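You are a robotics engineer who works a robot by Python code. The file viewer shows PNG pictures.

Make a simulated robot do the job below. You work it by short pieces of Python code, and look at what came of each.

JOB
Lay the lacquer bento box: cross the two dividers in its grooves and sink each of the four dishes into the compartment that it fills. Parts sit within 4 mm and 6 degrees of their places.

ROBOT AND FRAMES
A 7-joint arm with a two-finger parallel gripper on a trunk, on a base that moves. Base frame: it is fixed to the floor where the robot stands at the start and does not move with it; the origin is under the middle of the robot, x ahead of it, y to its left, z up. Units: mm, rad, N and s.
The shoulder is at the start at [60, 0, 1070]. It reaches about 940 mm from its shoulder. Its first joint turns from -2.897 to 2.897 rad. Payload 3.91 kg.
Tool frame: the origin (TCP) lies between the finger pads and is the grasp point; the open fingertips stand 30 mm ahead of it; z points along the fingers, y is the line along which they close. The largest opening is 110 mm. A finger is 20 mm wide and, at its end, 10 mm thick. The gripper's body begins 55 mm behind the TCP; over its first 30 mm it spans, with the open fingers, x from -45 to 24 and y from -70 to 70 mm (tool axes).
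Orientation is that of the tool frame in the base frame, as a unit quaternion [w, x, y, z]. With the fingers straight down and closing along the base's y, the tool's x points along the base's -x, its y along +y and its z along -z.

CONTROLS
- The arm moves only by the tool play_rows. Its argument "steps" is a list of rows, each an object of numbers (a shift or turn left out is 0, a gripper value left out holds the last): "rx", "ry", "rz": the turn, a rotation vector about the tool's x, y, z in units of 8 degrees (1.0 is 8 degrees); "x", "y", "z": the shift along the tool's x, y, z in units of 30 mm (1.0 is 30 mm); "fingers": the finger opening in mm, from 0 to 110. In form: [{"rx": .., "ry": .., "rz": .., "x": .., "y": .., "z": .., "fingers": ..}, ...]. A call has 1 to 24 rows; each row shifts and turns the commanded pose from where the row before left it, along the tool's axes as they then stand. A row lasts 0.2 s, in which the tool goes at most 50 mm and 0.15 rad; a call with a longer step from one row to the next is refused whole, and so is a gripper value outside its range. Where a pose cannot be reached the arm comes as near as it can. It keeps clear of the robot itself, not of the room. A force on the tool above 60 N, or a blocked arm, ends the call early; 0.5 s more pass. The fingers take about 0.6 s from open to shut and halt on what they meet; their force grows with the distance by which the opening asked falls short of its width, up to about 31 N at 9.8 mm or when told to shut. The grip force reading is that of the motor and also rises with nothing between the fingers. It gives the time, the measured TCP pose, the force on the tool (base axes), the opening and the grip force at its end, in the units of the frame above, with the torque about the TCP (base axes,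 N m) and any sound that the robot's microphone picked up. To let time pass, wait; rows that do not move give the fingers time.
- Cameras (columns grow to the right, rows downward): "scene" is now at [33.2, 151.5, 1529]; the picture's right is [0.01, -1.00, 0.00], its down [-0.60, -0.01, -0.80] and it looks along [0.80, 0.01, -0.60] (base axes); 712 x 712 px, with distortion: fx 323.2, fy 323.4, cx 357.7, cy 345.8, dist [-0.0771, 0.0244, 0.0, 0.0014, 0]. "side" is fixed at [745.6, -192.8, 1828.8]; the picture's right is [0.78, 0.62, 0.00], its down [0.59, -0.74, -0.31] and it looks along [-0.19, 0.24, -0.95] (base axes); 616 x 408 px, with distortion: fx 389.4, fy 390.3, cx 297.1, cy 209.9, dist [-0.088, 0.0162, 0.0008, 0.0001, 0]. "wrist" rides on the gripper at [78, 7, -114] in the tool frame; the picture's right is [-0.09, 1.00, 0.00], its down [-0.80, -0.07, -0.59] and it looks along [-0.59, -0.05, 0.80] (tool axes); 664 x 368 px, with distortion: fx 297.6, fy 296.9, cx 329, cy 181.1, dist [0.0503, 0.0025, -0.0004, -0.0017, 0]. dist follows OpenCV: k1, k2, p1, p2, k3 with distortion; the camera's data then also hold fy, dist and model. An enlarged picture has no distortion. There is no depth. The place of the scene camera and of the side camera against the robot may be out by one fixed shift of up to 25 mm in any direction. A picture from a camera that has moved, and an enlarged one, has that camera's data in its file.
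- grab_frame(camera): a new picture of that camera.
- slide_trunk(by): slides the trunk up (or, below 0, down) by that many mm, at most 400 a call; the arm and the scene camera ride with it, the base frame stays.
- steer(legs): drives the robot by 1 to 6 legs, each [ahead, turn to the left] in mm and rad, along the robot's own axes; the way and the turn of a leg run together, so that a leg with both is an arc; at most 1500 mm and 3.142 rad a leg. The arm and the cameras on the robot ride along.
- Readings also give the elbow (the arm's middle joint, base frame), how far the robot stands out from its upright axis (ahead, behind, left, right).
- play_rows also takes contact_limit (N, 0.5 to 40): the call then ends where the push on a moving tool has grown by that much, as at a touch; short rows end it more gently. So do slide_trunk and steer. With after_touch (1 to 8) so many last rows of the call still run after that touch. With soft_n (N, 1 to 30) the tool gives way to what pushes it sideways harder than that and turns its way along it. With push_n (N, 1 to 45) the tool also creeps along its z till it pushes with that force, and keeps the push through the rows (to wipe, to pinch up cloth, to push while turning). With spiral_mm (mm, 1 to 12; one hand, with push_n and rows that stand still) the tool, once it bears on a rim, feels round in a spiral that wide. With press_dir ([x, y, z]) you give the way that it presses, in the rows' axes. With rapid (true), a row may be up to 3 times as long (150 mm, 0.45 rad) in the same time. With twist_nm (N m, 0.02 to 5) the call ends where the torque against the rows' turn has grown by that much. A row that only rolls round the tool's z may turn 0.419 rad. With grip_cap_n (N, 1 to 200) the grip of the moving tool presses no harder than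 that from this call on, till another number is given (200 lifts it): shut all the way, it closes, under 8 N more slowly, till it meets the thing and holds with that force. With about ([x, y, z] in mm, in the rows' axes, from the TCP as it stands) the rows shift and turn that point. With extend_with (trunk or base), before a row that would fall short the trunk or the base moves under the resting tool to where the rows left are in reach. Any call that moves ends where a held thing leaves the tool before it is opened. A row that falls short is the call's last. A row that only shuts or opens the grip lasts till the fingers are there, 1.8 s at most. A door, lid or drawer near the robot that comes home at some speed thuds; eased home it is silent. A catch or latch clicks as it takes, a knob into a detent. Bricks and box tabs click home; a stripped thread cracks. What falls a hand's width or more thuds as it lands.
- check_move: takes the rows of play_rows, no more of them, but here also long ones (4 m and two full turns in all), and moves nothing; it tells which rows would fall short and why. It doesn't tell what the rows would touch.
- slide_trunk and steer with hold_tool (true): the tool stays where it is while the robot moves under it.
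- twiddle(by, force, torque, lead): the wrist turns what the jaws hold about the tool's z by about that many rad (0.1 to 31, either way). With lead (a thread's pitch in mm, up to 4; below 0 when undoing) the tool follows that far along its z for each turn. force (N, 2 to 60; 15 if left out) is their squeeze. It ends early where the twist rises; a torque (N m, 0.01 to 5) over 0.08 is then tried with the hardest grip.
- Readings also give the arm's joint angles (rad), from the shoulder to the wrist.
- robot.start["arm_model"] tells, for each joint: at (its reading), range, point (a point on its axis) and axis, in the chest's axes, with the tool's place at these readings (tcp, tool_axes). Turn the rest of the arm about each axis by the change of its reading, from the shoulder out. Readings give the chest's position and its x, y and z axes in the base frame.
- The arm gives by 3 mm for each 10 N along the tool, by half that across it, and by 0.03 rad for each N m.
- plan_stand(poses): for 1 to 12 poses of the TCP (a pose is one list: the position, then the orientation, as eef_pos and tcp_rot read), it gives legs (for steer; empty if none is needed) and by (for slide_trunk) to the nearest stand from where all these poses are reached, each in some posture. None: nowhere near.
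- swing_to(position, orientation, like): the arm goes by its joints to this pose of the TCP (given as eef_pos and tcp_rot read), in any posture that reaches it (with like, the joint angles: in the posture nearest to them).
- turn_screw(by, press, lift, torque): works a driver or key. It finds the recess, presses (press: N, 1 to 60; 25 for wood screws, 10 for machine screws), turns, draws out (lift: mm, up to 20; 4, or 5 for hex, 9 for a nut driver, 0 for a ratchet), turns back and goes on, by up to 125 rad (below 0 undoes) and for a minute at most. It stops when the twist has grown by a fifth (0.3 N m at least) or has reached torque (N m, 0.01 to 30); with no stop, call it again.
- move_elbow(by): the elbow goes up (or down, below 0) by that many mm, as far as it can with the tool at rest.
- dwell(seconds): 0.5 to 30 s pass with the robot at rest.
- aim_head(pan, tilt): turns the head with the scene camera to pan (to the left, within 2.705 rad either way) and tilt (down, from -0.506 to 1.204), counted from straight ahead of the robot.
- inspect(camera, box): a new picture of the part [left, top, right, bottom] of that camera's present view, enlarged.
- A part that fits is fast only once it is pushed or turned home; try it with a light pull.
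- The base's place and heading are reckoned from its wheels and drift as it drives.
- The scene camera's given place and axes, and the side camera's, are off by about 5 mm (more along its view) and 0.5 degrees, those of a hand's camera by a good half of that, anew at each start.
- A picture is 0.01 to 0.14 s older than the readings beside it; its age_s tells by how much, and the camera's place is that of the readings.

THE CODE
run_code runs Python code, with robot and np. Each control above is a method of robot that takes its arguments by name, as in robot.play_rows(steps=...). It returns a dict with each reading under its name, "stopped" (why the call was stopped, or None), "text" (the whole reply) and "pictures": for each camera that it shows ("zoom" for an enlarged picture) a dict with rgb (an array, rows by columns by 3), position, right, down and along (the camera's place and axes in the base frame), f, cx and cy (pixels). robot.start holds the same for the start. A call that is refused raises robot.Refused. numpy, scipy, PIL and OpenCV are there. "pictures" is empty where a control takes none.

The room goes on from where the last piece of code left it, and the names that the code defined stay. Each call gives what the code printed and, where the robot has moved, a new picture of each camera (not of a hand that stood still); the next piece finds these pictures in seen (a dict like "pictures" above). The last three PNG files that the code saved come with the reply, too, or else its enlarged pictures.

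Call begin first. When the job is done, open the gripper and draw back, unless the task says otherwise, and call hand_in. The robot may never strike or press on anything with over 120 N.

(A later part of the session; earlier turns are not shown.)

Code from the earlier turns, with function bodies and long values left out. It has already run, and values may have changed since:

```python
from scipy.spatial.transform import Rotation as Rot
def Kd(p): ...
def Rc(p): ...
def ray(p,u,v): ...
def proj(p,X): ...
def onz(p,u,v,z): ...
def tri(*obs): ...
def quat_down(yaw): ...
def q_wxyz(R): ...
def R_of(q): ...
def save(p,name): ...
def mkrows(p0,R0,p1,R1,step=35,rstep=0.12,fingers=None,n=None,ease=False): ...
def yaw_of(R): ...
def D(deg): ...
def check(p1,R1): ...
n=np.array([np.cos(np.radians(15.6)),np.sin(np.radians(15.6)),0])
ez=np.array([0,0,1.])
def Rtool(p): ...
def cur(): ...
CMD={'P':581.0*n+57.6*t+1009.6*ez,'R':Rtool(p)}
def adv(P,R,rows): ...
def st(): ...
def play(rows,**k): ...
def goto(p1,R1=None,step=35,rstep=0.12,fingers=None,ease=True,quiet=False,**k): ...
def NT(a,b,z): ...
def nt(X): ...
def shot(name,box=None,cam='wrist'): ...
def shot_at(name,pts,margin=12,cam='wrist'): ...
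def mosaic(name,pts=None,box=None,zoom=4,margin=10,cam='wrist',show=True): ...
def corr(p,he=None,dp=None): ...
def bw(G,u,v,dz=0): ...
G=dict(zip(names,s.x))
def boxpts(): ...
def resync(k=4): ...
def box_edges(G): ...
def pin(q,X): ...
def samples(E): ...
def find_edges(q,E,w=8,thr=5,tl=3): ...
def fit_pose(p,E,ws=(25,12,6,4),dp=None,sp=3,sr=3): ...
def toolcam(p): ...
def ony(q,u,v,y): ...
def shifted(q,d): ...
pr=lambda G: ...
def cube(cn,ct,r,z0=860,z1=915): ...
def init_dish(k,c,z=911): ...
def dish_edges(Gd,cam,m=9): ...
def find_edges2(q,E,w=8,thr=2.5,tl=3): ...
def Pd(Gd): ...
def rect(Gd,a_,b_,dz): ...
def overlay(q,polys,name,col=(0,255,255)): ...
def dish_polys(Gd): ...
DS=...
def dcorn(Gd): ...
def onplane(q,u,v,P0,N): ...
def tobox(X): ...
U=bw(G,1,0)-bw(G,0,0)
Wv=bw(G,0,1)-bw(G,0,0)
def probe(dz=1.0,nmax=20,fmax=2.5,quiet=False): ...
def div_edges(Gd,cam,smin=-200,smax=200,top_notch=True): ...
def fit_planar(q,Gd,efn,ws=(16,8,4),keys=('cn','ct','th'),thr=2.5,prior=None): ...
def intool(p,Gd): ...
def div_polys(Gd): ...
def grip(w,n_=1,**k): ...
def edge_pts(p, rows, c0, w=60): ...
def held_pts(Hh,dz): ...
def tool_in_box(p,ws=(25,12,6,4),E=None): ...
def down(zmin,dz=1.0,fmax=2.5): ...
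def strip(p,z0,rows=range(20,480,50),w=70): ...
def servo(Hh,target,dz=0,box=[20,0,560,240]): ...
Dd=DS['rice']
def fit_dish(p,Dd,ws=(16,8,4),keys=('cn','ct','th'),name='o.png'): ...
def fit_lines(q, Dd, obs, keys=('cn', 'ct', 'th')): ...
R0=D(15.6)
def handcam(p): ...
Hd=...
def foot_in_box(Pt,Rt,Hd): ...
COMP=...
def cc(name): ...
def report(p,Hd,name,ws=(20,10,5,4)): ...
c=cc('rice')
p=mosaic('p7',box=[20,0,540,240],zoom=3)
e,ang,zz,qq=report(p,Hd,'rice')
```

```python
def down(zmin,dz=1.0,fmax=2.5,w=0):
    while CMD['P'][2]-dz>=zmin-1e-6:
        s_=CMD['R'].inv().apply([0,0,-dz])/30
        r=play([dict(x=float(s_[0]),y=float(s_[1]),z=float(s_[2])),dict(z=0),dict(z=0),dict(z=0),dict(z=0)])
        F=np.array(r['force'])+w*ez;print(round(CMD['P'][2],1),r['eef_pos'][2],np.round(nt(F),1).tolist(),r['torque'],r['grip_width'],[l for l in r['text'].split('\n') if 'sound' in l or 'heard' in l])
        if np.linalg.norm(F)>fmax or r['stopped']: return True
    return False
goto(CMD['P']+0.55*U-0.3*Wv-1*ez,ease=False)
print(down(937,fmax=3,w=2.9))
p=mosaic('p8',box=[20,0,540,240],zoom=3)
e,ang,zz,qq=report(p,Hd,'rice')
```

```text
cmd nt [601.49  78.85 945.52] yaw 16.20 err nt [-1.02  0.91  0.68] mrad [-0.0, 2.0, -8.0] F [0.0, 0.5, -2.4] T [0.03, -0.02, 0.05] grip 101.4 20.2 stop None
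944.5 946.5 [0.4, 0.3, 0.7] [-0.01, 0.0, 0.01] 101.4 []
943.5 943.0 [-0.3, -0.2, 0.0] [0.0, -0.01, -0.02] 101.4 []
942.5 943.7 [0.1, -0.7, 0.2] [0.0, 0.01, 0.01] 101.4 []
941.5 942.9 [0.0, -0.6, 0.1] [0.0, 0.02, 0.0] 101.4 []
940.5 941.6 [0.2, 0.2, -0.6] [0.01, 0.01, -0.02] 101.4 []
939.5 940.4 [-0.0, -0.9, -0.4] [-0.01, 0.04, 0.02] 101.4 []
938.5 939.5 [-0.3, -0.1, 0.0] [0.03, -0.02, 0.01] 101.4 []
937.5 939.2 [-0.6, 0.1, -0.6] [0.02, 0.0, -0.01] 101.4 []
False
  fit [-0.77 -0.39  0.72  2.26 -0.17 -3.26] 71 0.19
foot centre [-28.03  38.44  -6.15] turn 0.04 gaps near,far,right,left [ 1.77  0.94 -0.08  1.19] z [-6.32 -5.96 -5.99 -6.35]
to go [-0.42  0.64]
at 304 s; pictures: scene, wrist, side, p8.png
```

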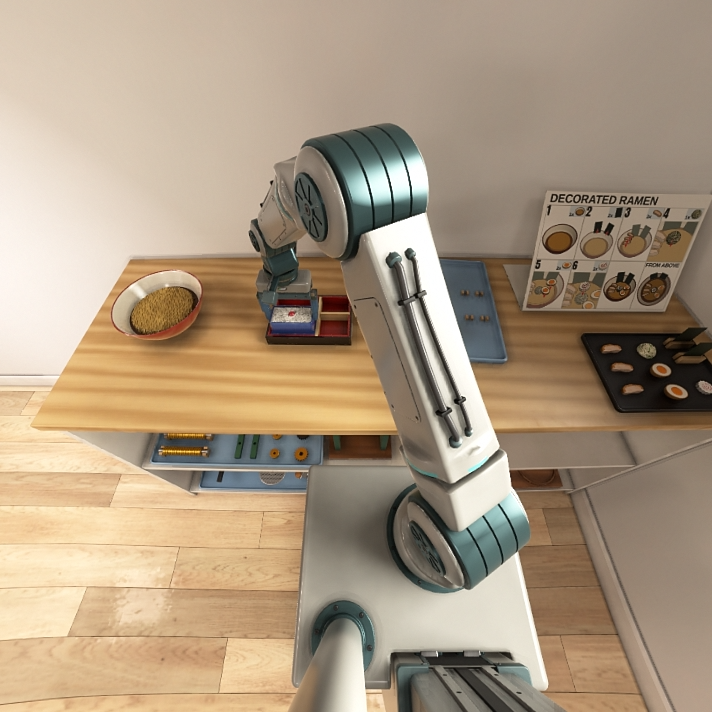

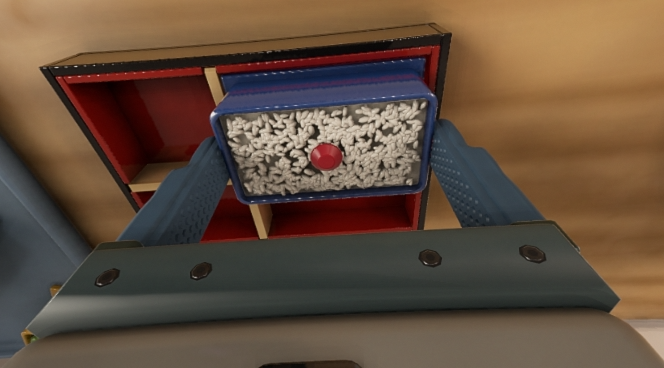

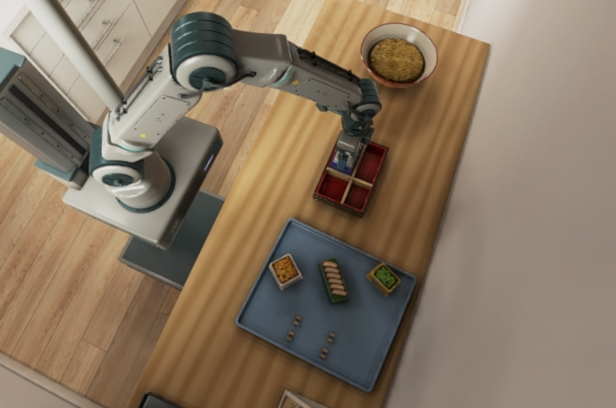

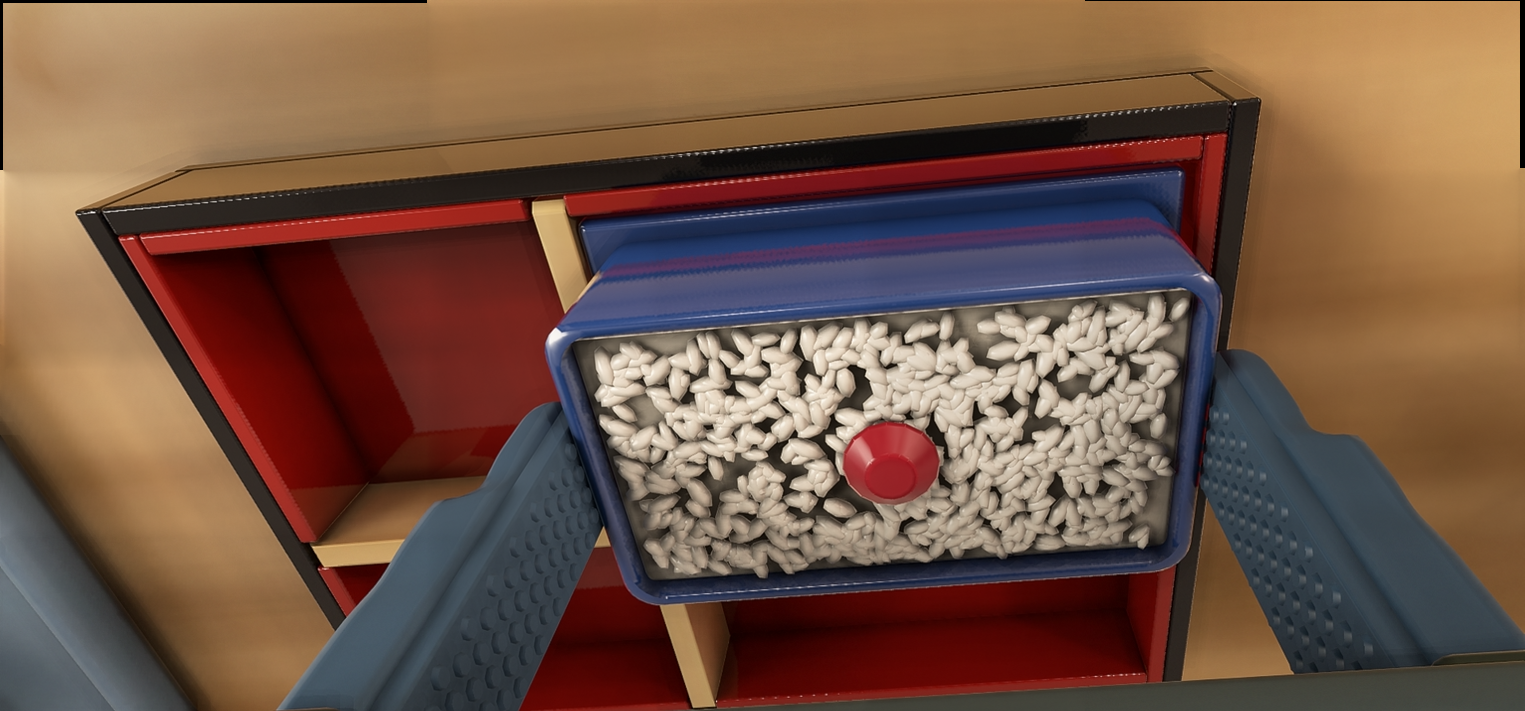

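```python
goto(CMD['P']-0.3*U+0.3*Wv-1*ez,ease=False)
print(down(921,dz=2,fmax=4,w=2.9) or down(913,dz=1,fmax=4,w=2.9))
p=mosaic('p8',box=[0,0,540,240],zoom=3)
e,ang,zz,qq=report(p,Hd,'rice')
```

```text
cmd nt [601.18  79.15 936.52] yaw 16.20 err nt [ 0.55 -1.19  0.18] mrad [-0.0, 2.0, -8.0] F [0.4, 0.4, -3.3] T [-0.01, 0.03, 0.01] grip 101.4 20.3 stop None
934.5 935.8 [-0.9, -0.8, 0.8] [-0.02, 0.02, 0.0] 101.4 []
932.5 933.4 [0.4, 0.7, -0.5] [0.03, -0.01, -0.02] 101.4 []
930.5 932.0 [0.5, 0.4, -0.9] [0.0, -0.02, 0.02] 101.4 []
928.5 930.9 [1.0, -0.4, -0.9] [-0.03, -0.01, -0.02] 101.4 []
926.5 926.7 [0.2, -0.2, 0.4] [0.0, -0.01, 0.0] 101.4 []
924.5 927.0 [-0.3, -0.0, 0.7] [0.0, 0.01, 0.01] 101.4 []
922.5 923.0 [-0.3, 0.7, 0.2] [-0.01, -0.04, -0.01] 101.4 []
921.5 922.4 [0.2, 0.6, -0.4] [-0.01, 0.0, -0.01] 101.4 []
920.5 920.3 [-0.6, 0.3, -0.6] [0.0, 0.0, 0.02] 101.4 []
919.5 921.3 [-0.4, -0.5, 0.7] [0.03, -0.02, 0.01] 101.4 []
918.5 920.6 [0.8, -0.0, 2.0] [0.04, -0.01, 0.02] 101.4 []
917.5 920.6 [0.1, 1.3, 5.7] [0.0, 0.01, -0.06] 101.4 []
True
  fit [-0.12  1.17 -1.52 -0.44  0.78 -1.17] 66 0.19
foot centre [-28.11  38.9  -25.27] turn 0.08 gaps near,far,right,left [1.66 0.98 0.36 0.71] z [-25.4  -25.1  -25.15 -25.44]
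to go [-0.34  0.18]
at 318 s; pictures: scene, wrist, side, p8.png
```

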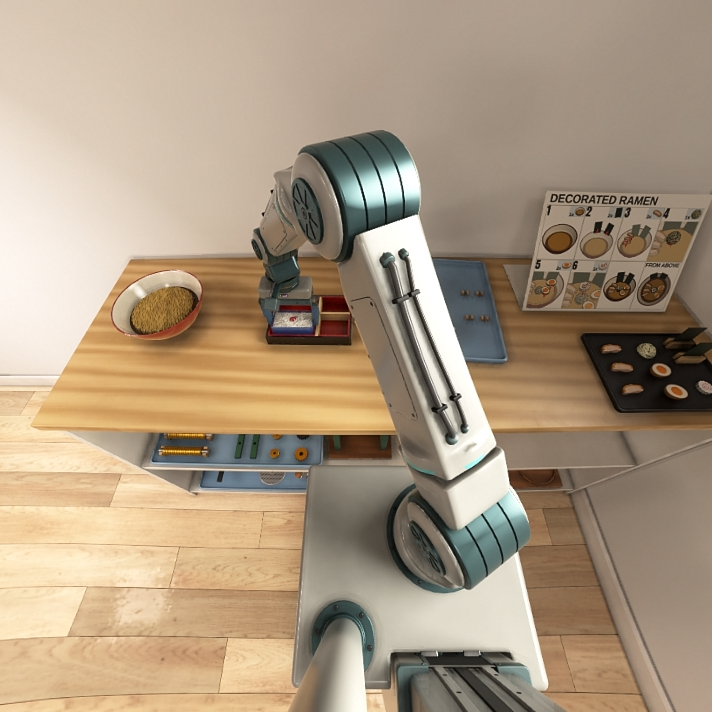

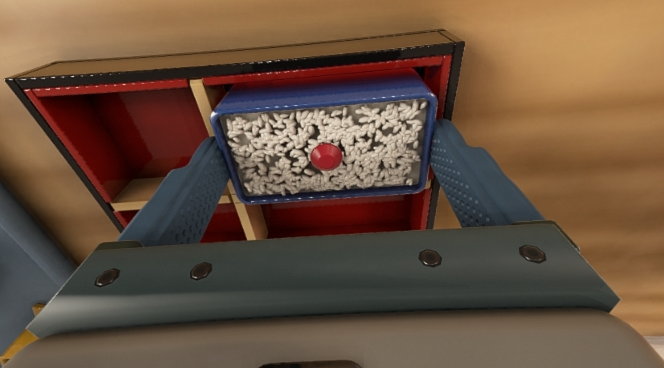

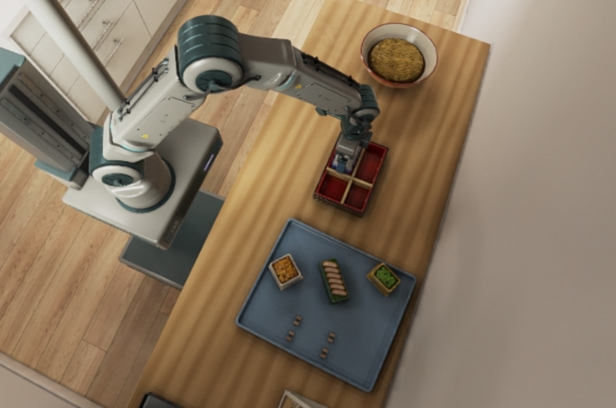

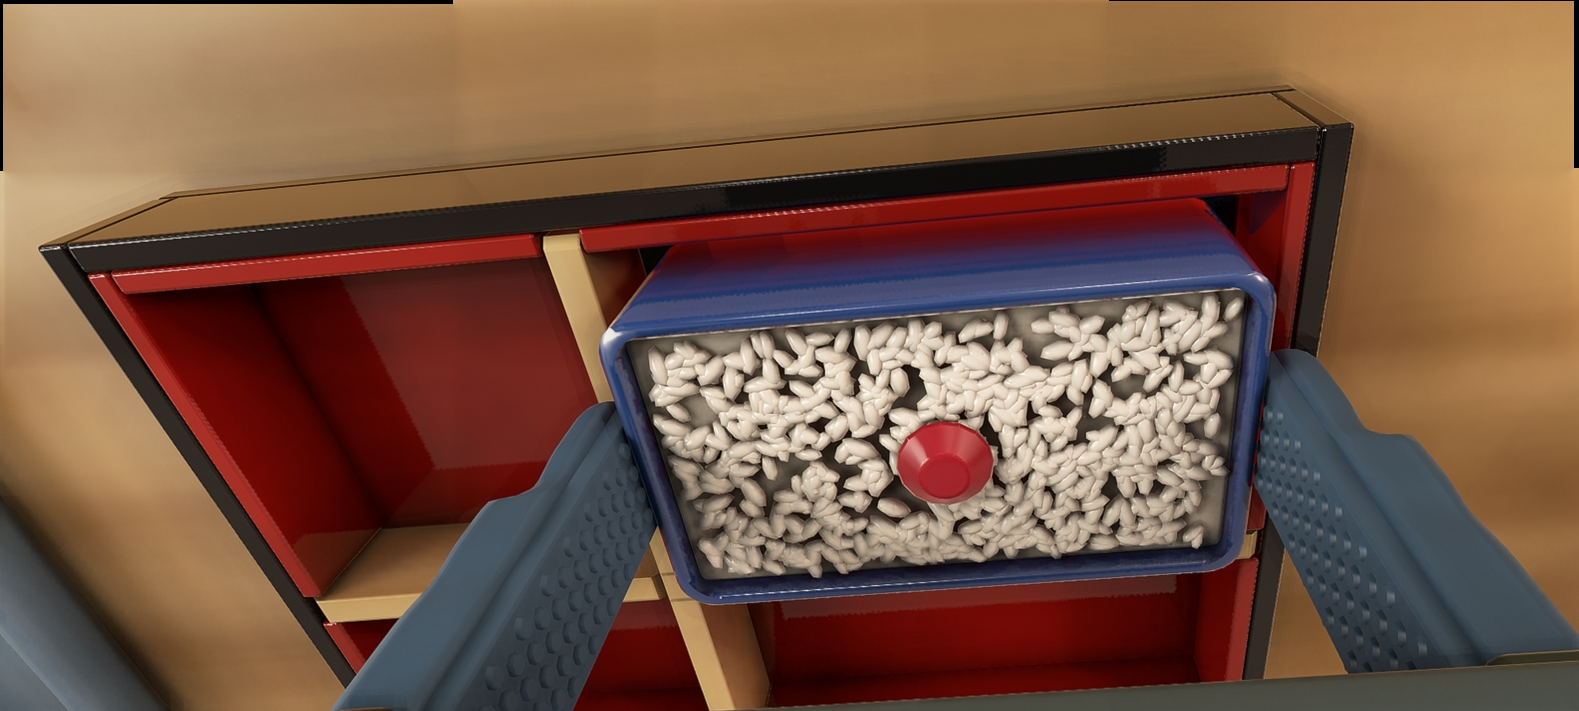

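```python
goto(CMD['P']+1.0*ez,ease=False)
grip(110)
goto(CMD['P']+25*ez,step=5)
goto(CMD['P']+60*ez,step=15,quiet=True)
Dd=dict(DS['green'],BL=50.8,BW=20.55,FL=54.9,FW=24.9,H=42)
goto(bw(Dd,0,0,95),D(56.6),quiet=True)
goto(bw(Dd,0,0,36),step=10)
p=mosaic('k4',box=[190,20,470,220],zoom=4)
```

```text
cmd nt [601.18  79.15 918.52] yaw 16.20 err nt [ 0.48 -1.07  2.08] mrad [-0.0, 2.0, -8.0] F [-0.6, 1.1, 0.4] T [0.07, -0.04, 0.07] grip 101.4 20.1 stop None
cmd nt [601.18  79.15 918.52] yaw 16.20 err nt [ 0.54 -0.46  1.18] mrad [-0.0, 2.0, -8.0] F [-0.1, 0.5, 0.9] T [0.02, 0.07, -0.01] grip 110.2 0.1 stop None
cmd nt [601.18  79.15 943.52] yaw 16.20 err nt [0.03 1.03 2.18] mrad [2.0, 2.0, -8.0] F [-0.2, 0.0, 0.7] T [0.03, -0.03, 0.01] grip 110.2 0.2 stop None
cmd nt [ 693.56 -249.6   943.45] yaw 56.60 err nt [-1.14 -0.62  0.45] mrad [2.0, 1.0, -11.0] F [0.4, -0.7, 1.3] T [0.02, 0.01, 0.02] grip 110.2 0.0 stop None
at 329 s; pictures: scene, wrist, side, k4.png
```

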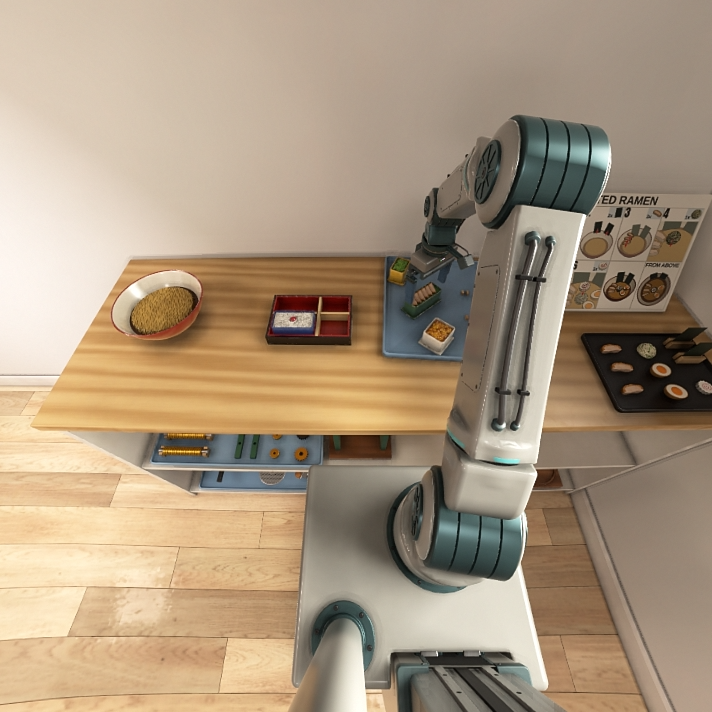

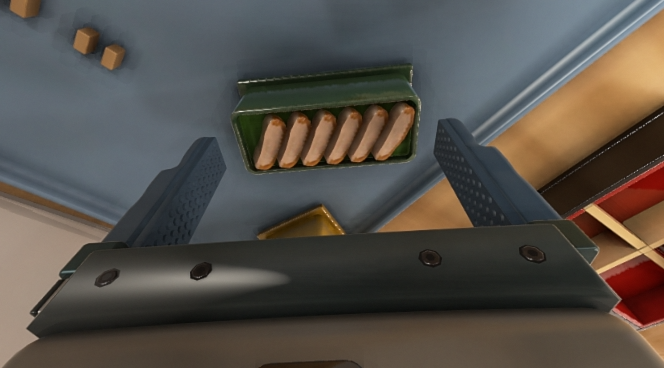

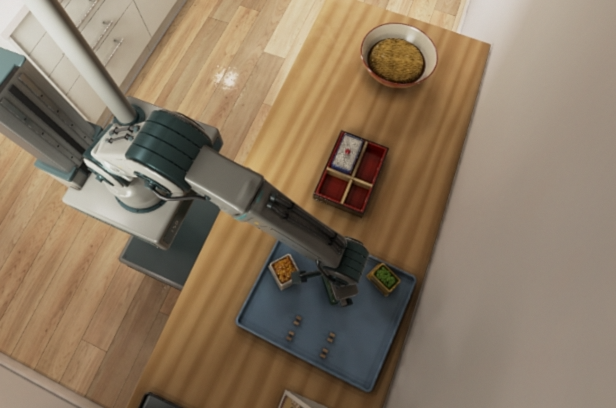

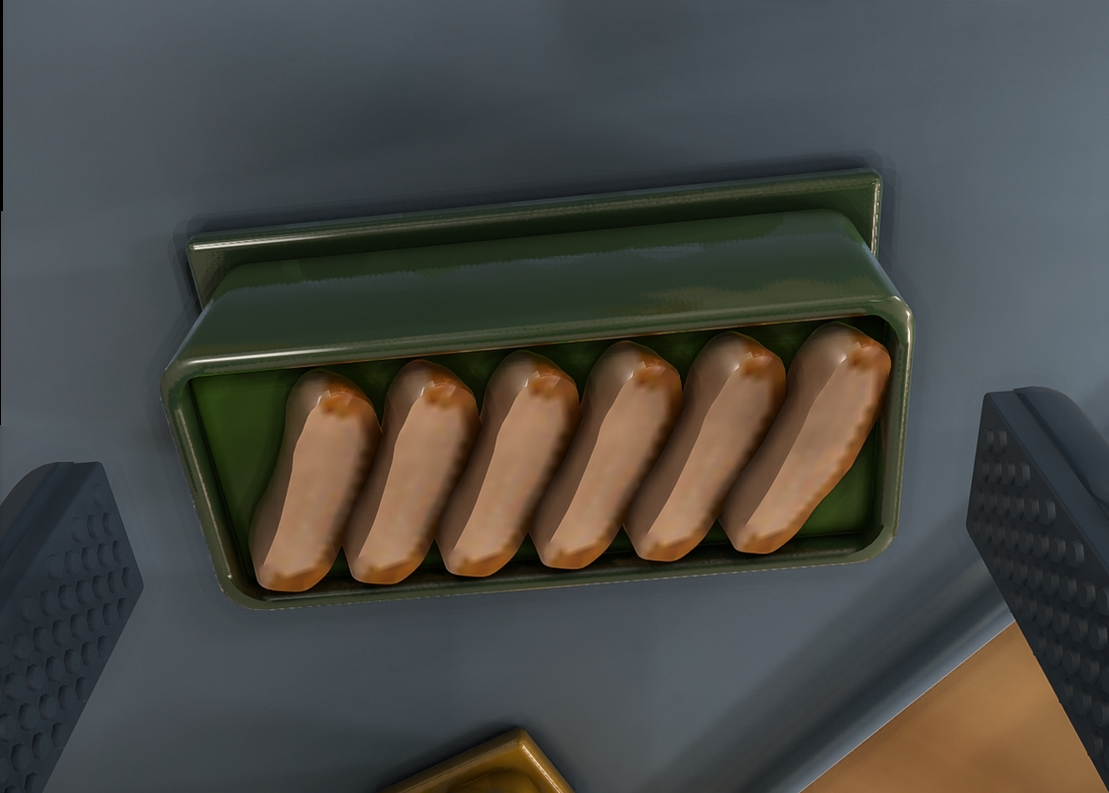

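```python
Hd=dict(Dd,cn=0,ct=0,zt=-36,th=-90)
Hd=fit_lines(handcam(p),Hd,[('f','-W',215,231),('f','-W',850,170),('t','+W',275,610),('t','+W',850,563),('t','+L',164,410),('t','+L',219,580),('t','-L',914,340),('t','-L',898,520),('F','+L',193,280),('F','-L',881,210)],keys=('cn','ct','th','zt'))
def align(Hd,dz,th0=-90,gain=1):
    R=Rot.from_euler('z',(Hd['th']-th0-0.2),degrees=True)*CMD['R']
    goto(CMD['P']+CMD['R'].apply([-Hd['cn']*gain,(Hd['ct']-0.45)*gain,0])-dz*ez,R,step=4)
align(Hd,9)
p=mosaic('k5',box=[190,20,470,220],zoom=4,show=False)
def refit(p,Hd,ws=(8,4),name='o.png',keys=('cn','ct','th','zt')):
    q=handcam(p);H2,c,m=fit_planar(q,Hd,dish_edges,ws=ws,keys=keys);pr(H2);print(c,m);overlay(q,dish_polys(H2),name);return H2
Hd=refit(p,dict(Hd,cn=0,ct=0.45,th=-89.8,zt=Hd['zt']+9),ws=(12,6,4))
```

```text
{'cn': 3.31, 'ct': 0.2, 'zt': -36.04, 'th': -89.2, 'BL': 50.8, 'BW': 20.55, 'FL': 54.9, 'FW': 24.9, 'H': 42.0}
[ 0.7 -1.1 -0.3  0.8  0.2 -1.3 -0.5 -0.3  1.5  0.6]
cmd nt [ 696.22 -247.62  934.45] yaw 57.20 err nt [-2.67 -1.15  1.45] mrad [1.0, 3.0, -4.0] F [0.1, -0.6, 1.1] T [-0.01, 0.01, 0.0] grip 110.2 0.1 stop None
{'cn': 0.26, 'ct': 0.49, 'zt': -27.89, 'th': -90.24, 'BL': 50.8, 'BW': 20.55, 'FL': 54.9, 'FW': 24.9, 'H': 42.0}
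35 0.23285579464922201
at 330 s; pictures: scene, wrist, side, o.png
```

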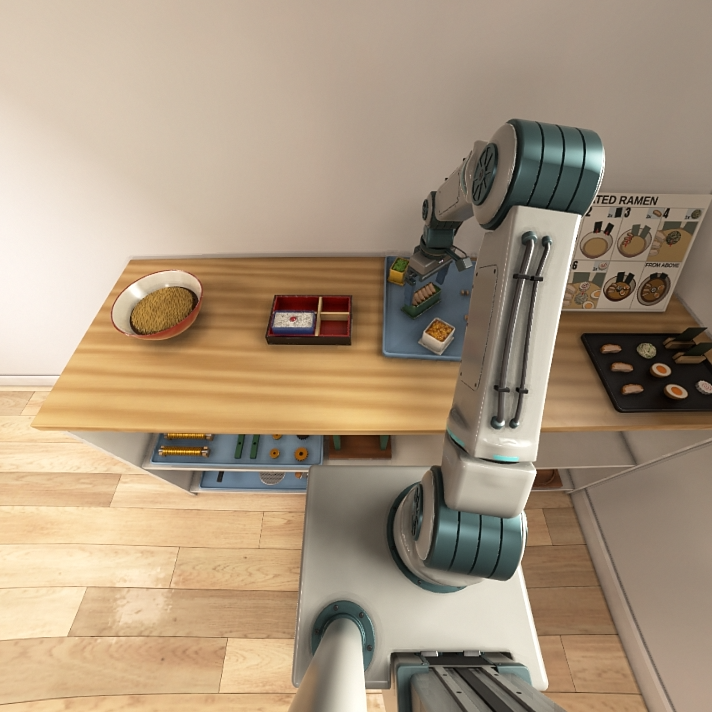

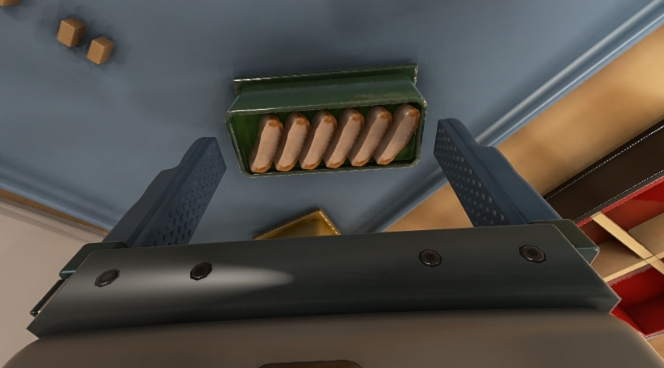

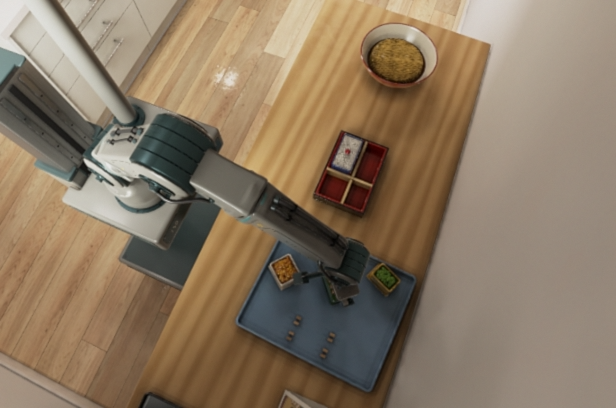

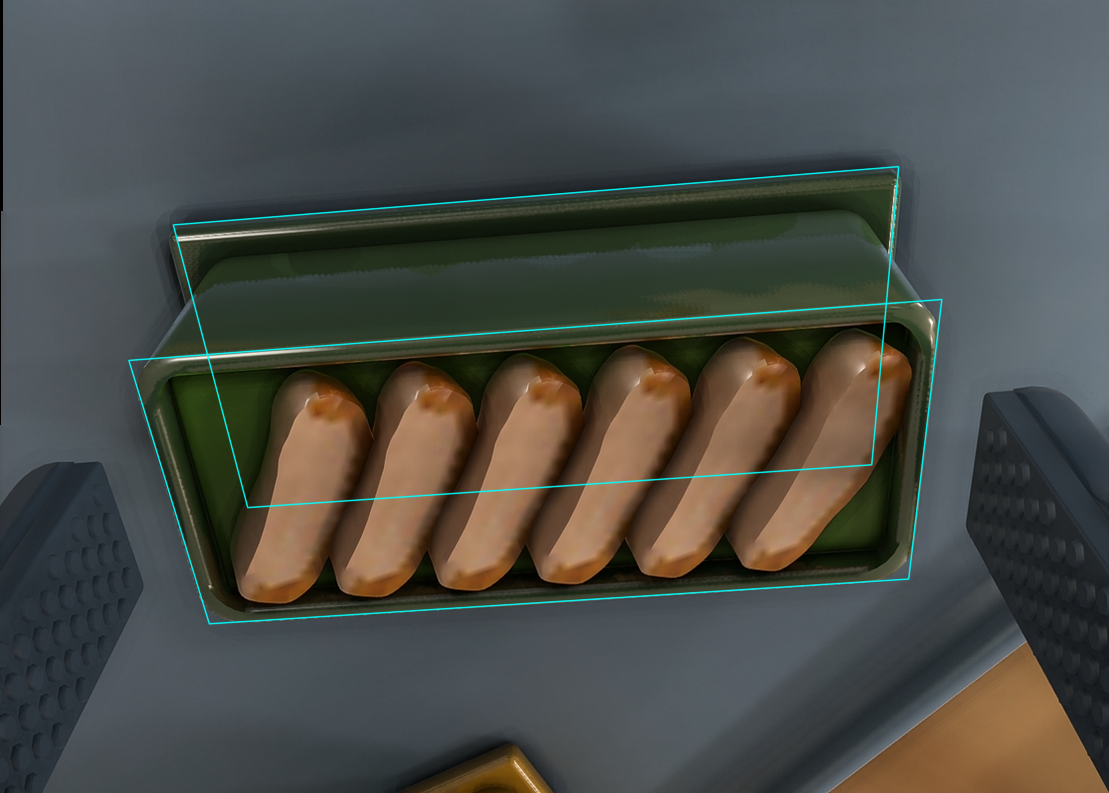

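```python
goto(CMD['P']-16*ez,step=3)
p=mosaic('k6',box=[190,20,470,220],zoom=4,show=False)
Hd=refit(p,dict(Hd,zt=-12),ws=(20,10,5,4),name='o1.png')
assert abs(Hd['ct']-0.45)<2 and abs(Hd['zt']+12)<2.5
grip(104);grip(90,grip_cap_n=20)
goto(CMD['P']+12*ez,step=3)
print(robot.dwell(seconds=1)['force'])
goto(CMD['P']+65*ez,step=10)
p=mosaic('h4',box=[190,40,460,220],zoom=4)
```

```text
cmd nt [ 696.22 -247.62  918.45] yaw 57.20 err nt [-2.32 -0.63  0.25] mrad [1.0, 3.0, -4.0] F [0.8, -0.6, -0.1] T [0.01, -0.01, -0.01] grip 110.2 0.1 stop None
{'cn': 1.51, 'ct': 0.36, 'zt': -11.23, 'th': -88.73, 'BL': 50.8, 'BW': 20.55, 'FL': 54.9, 'FW': 24.9, 'H': 42.0}
25 1.043849231336732
cmd nt [ 696.22 -247.62  918.45] yaw 57.20 err nt [-2.29 -0.53  0.15] mrad [1.0, 3.0, -4.0] F [-0.2, -0.4, -0.6] T [0.03, 0.01, -0.02] grip 103.9 0.0 stop None
cmd nt [ 696.22 -247.62  918.45] yaw 57.20 err nt [-2.14 -0.36  0.25] mrad [3.0, 4.0, -4.0] F [0.8, -0.1, 0.6] T [0.01, -0.04, 0.02] grip 101.4 18.8 stop None
cmd nt [ 696.22 -247.62  930.45] yaw 57.20 err nt [-2.35  0.    3.25] mrad [3.0, 4.0, -4.0] F [0.2, -0.1, -3.1] T [0.0, 0.01, 0.01] grip 101.4 17.9 stop None
[0.5, 0.1, -2.1]
cmd nt [ 696.22 -247.62  995.45] yaw 57.20 err nt [-2.59 -0.86  1.15] mrad [1.0, 3.0, -4.0] F [0.0, 0.1, -2.5] T [-0.02, 0.03, 0.0] grip 101.4 19.3 stop None
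at 341 s; pictures: scene, wrist, side, o1.png, h4.png
```

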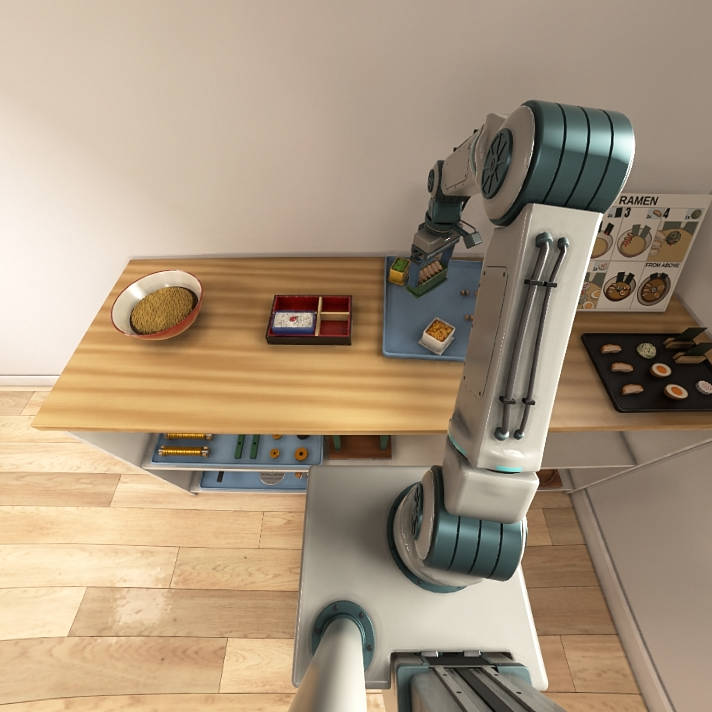

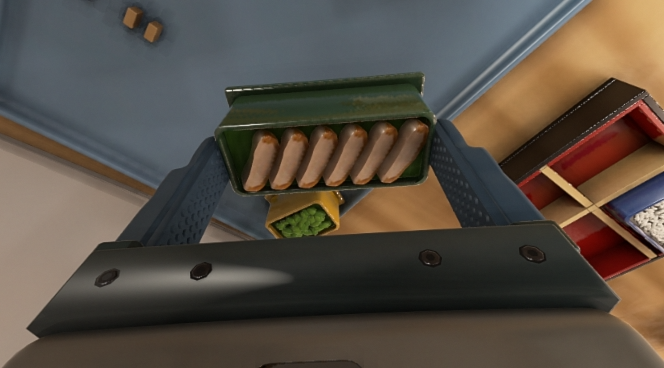

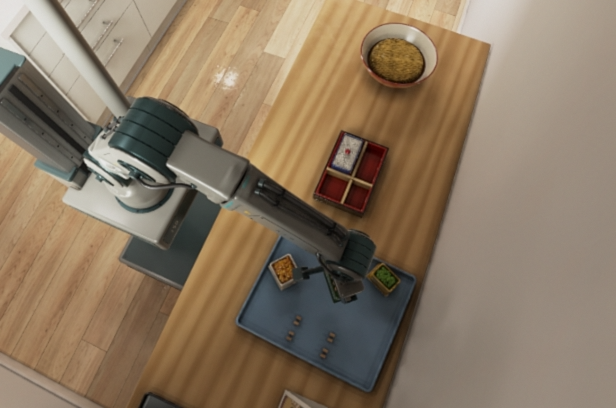

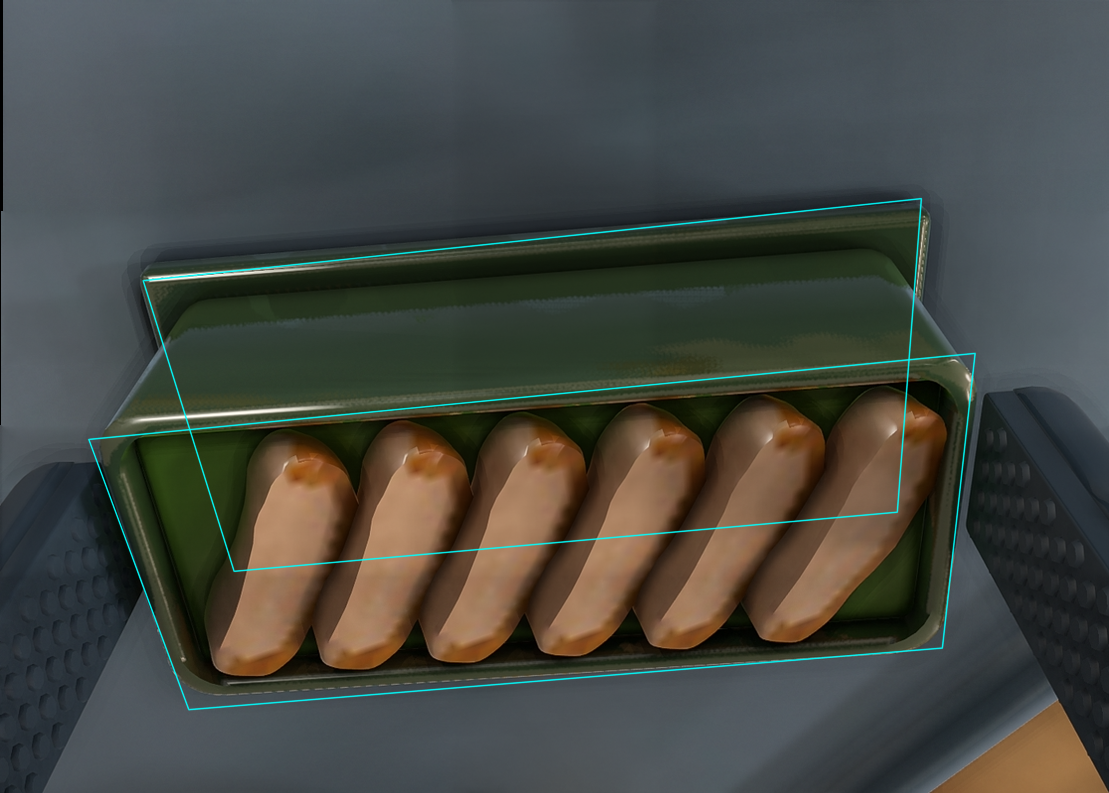

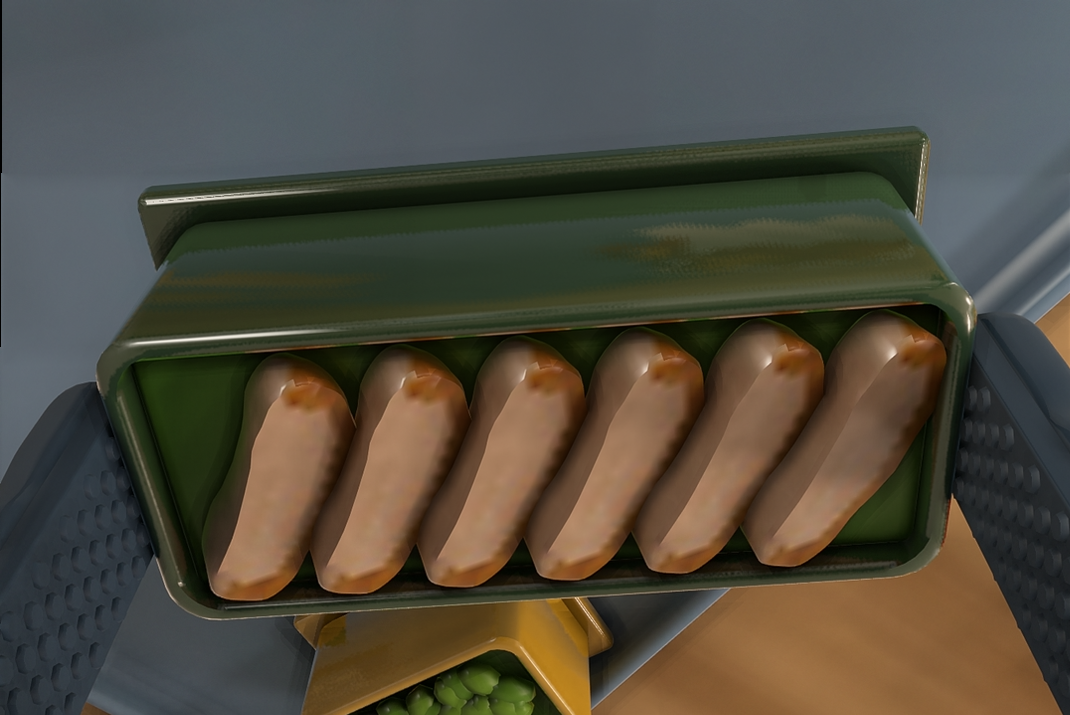

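```python
Hd=dict(Hd,cn=0,ct=0,zt=-12,th=-90)
Hd=fit_lines(handcam(p),Hd,[('f','-W',170,184),('f','-W',890,127),('t','+W',240,619),('t','+W',880,578),('t','+L',99,395),('t','+L',166,585),('t','-L',973,345),('t','-L',948,525),('F','+L',146,235),('F','-L',927,175)],keys=('cn','ct','th','zt','FL','BW'))
c=cc('green')
goto(bw(G,*c,110),D(16.3),step=20,rstep=0.06,quiet=True)
goto(bw(G,*c,78),step=8)
p=mosaic('p9',box=[20,0,540,240],zoom=3)
e,ang,zz,qq=report(p,Hd,'green')
```

```text
{'cn': 0.27, 'ct': 0.39, 'zt': -10.14, 'th': -90.11, 'BL': 50.8, 'BW': 20.44, 'FL': 54.76, 'FW': 24.9, 'H': 42.0}
[ 0.7 -0.7 -0.4  0.4  0.7 -1.1  0.  -0.4  0.4  0.3]
cmd nt [666.12  80.23 968.02] yaw 16.30 err nt [-0.51 -0.7   3.38] mrad [-0.0, 2.0, -6.0] F [-0.2, 0.1, -1.9] T [-0.04, -0.02, 0.02] grip 101.4 18.4 stop None
  fit [-0.83  0.02 -1.28  0.04 -0.04 -1.69] 37 0.13
foot centre [35.82 37.76 28.15] turn -0.28 gaps near,far,right,left [-0.25  0.75 -0.72  2.01] z [28.03 28.22 28.28 28.08]
to go [0.5  1.37]
at 347 s; pictures: scene, wrist, side, p9.png
```

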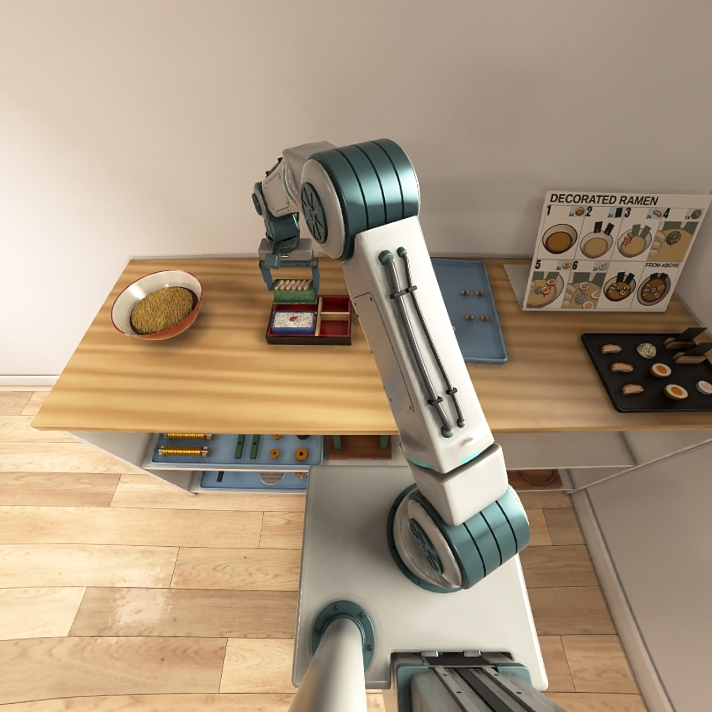

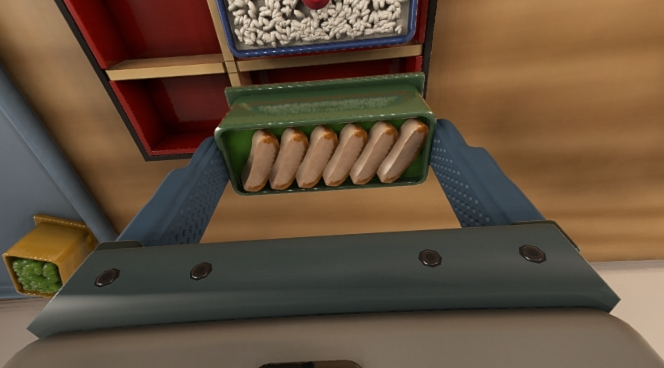

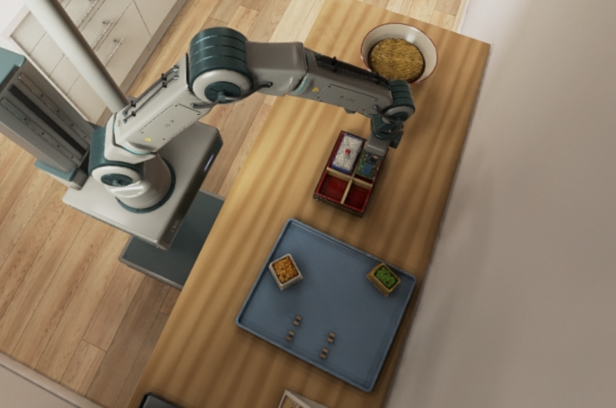

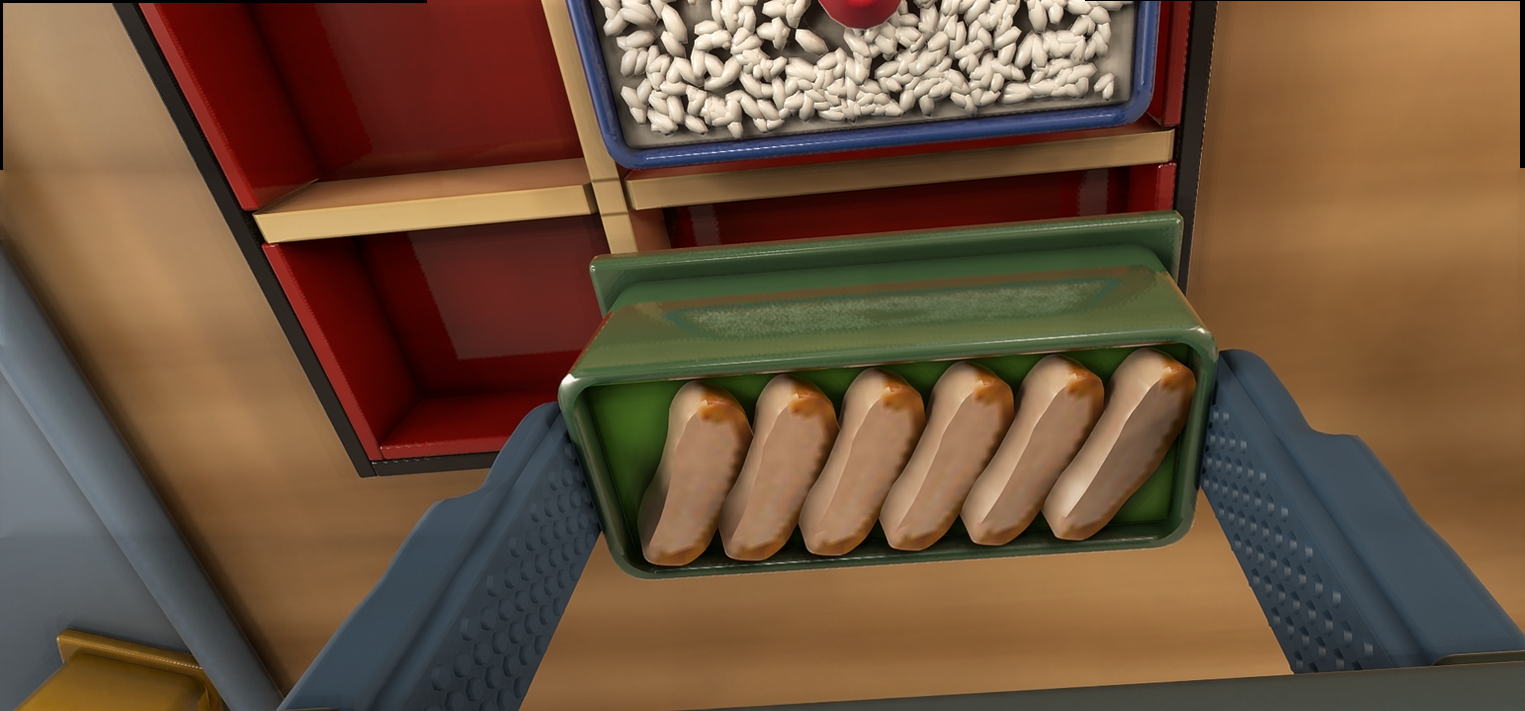

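```python
for uv in [(640,209),(900,186),(1165,163),(280,243),(590,213),(635,250),(597,100)]: print(uv,tobox(onz(qq,*uv,G['zt']-1)))
def trim(e,ang,dz,step=4):
    goto(CMD['P']+e[0]*U+e[1]*Wv-dz*ez,Rot.from_euler('z',-ang,degrees=True)*CMD['R'],step=step)
trim(e,ang,24.5)
p=mosaic('p10',box=[20,0,540,240],zoom=3)
e,ang,zz,qq=report(p,Hd,'green')
```

```text
(640, 209) [ 10.69 -14.5   -1.  ]
(900, 186) [10.74 41.4  -1.  ]
(1165, 163) [10.87 96.73 -1.  ]
(280, 243) [ 11.08 -94.93  -1.  ]
(590, 213) [ 10.6  -25.41  -1.  ]
(635, 250) [ 19.26 -17.85  -1.  ]
(597, 100) [-10.98 -17.61  -1.  ]
cmd nt [666.6   81.6  943.52] yaw 16.58 err nt [-0.04 -0.88  1.08] mrad [-1.0, 4.0, -5.0] F [-0.5, 0.4, -1.5] T [0.01, 0.01, -0.04] grip 101.4 18.3 stop None
  fit [-0.68  0.06  0.58 -0.08 -1.31 -2.66] 38 0.19
foot centre [36.29 40.18  2.53] turn 0.21 gaps near,far,right,left [ 0.29  0.36  1.73 -0.37] z [2.44 2.5  2.62 2.55]
to go [ 0.04 -1.05]
at 350 s; pictures: scene, wrist, side, p10.png
```

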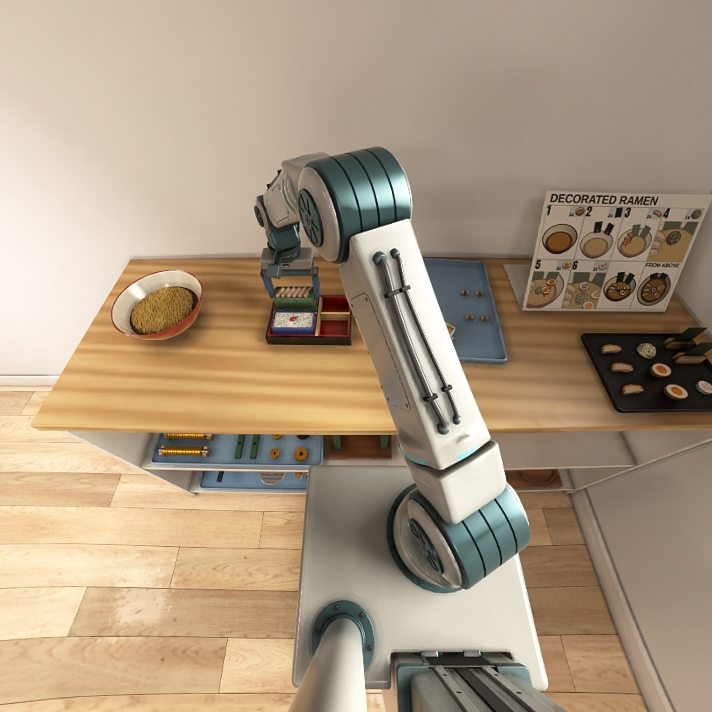

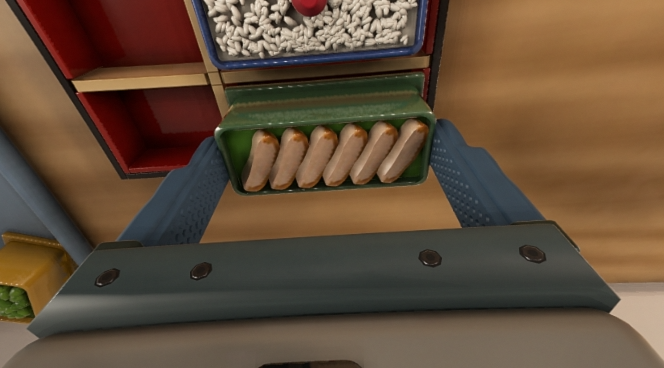

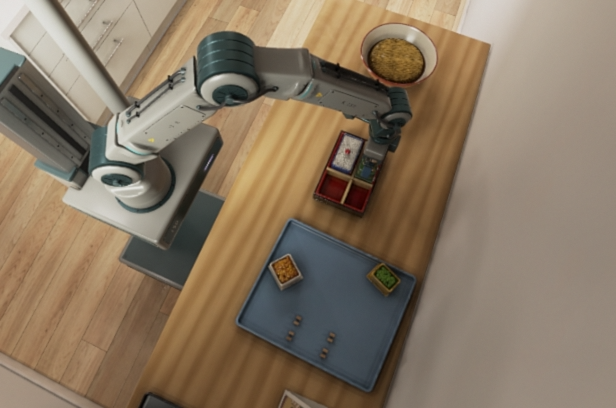

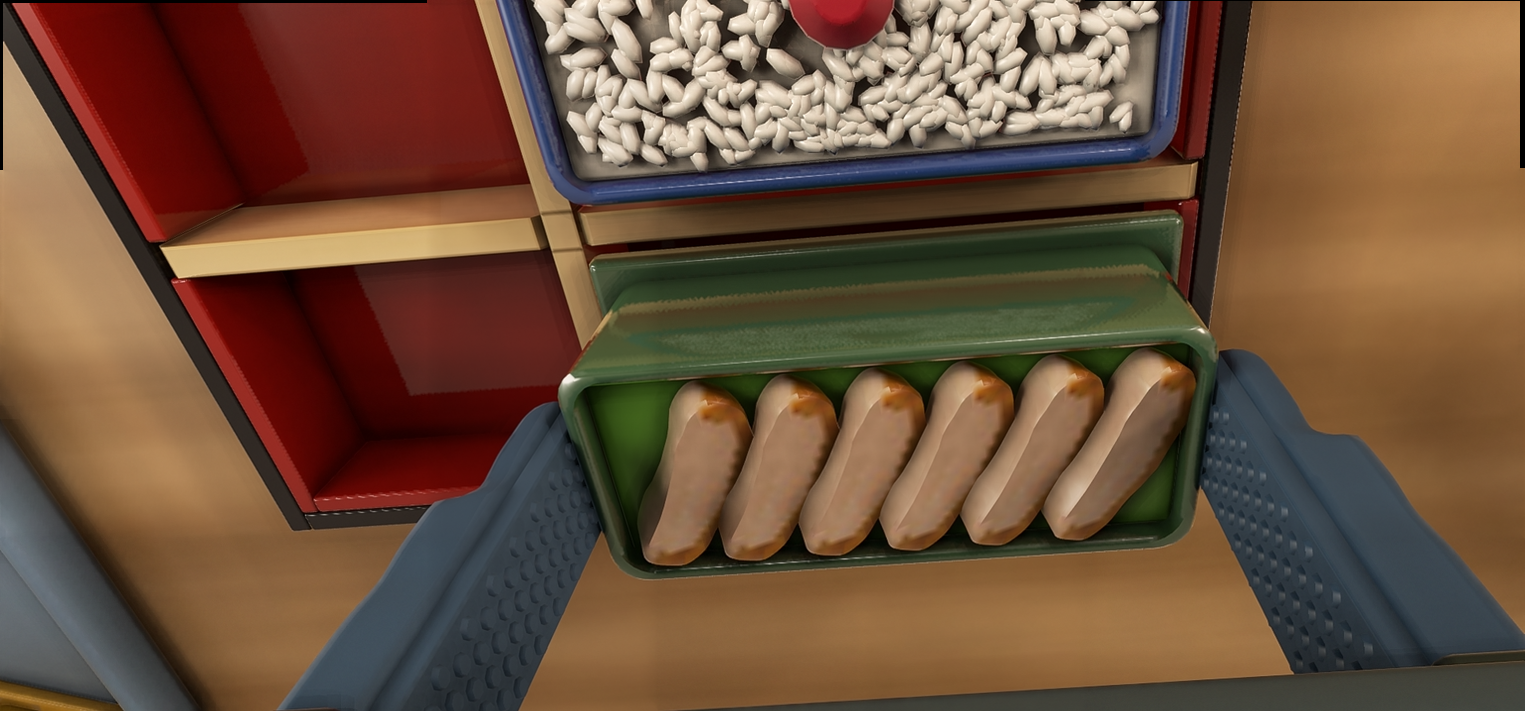

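```python
COMP['green']=(10.7,61.75,-17.5,94.65)
trim([-0.1,-1.3],0.15,0.7)
p=mosaic('p10',box=[20,0,540,240],zoom=3)
e,ang,zz,qq=report(p,Hd,'green')
```

```text
cmd nt [666.52  80.3  942.82] yaw 16.43 err nt [ 0.24 -0.36  1.78] mrad [-1.0, 4.0, -8.0] F [-0.6, -0.1, -1.8] T [0.01, 0.02, -0.03] grip 101.4 18.6 stop None
  fit [-0.39 -0.33 -0.64 -0.01 -0.52  4.38] 37 0.14
foot centre [36.09 39.19  0.93] turn 0.03 gaps near,far,right,left [0.46 0.73 1.92 0.69] z [0.87 0.87 0.98 0.98]
to go [ 0.14 -0.61]
at 350 s; pictures: scene, wrist, side, p10.png
```

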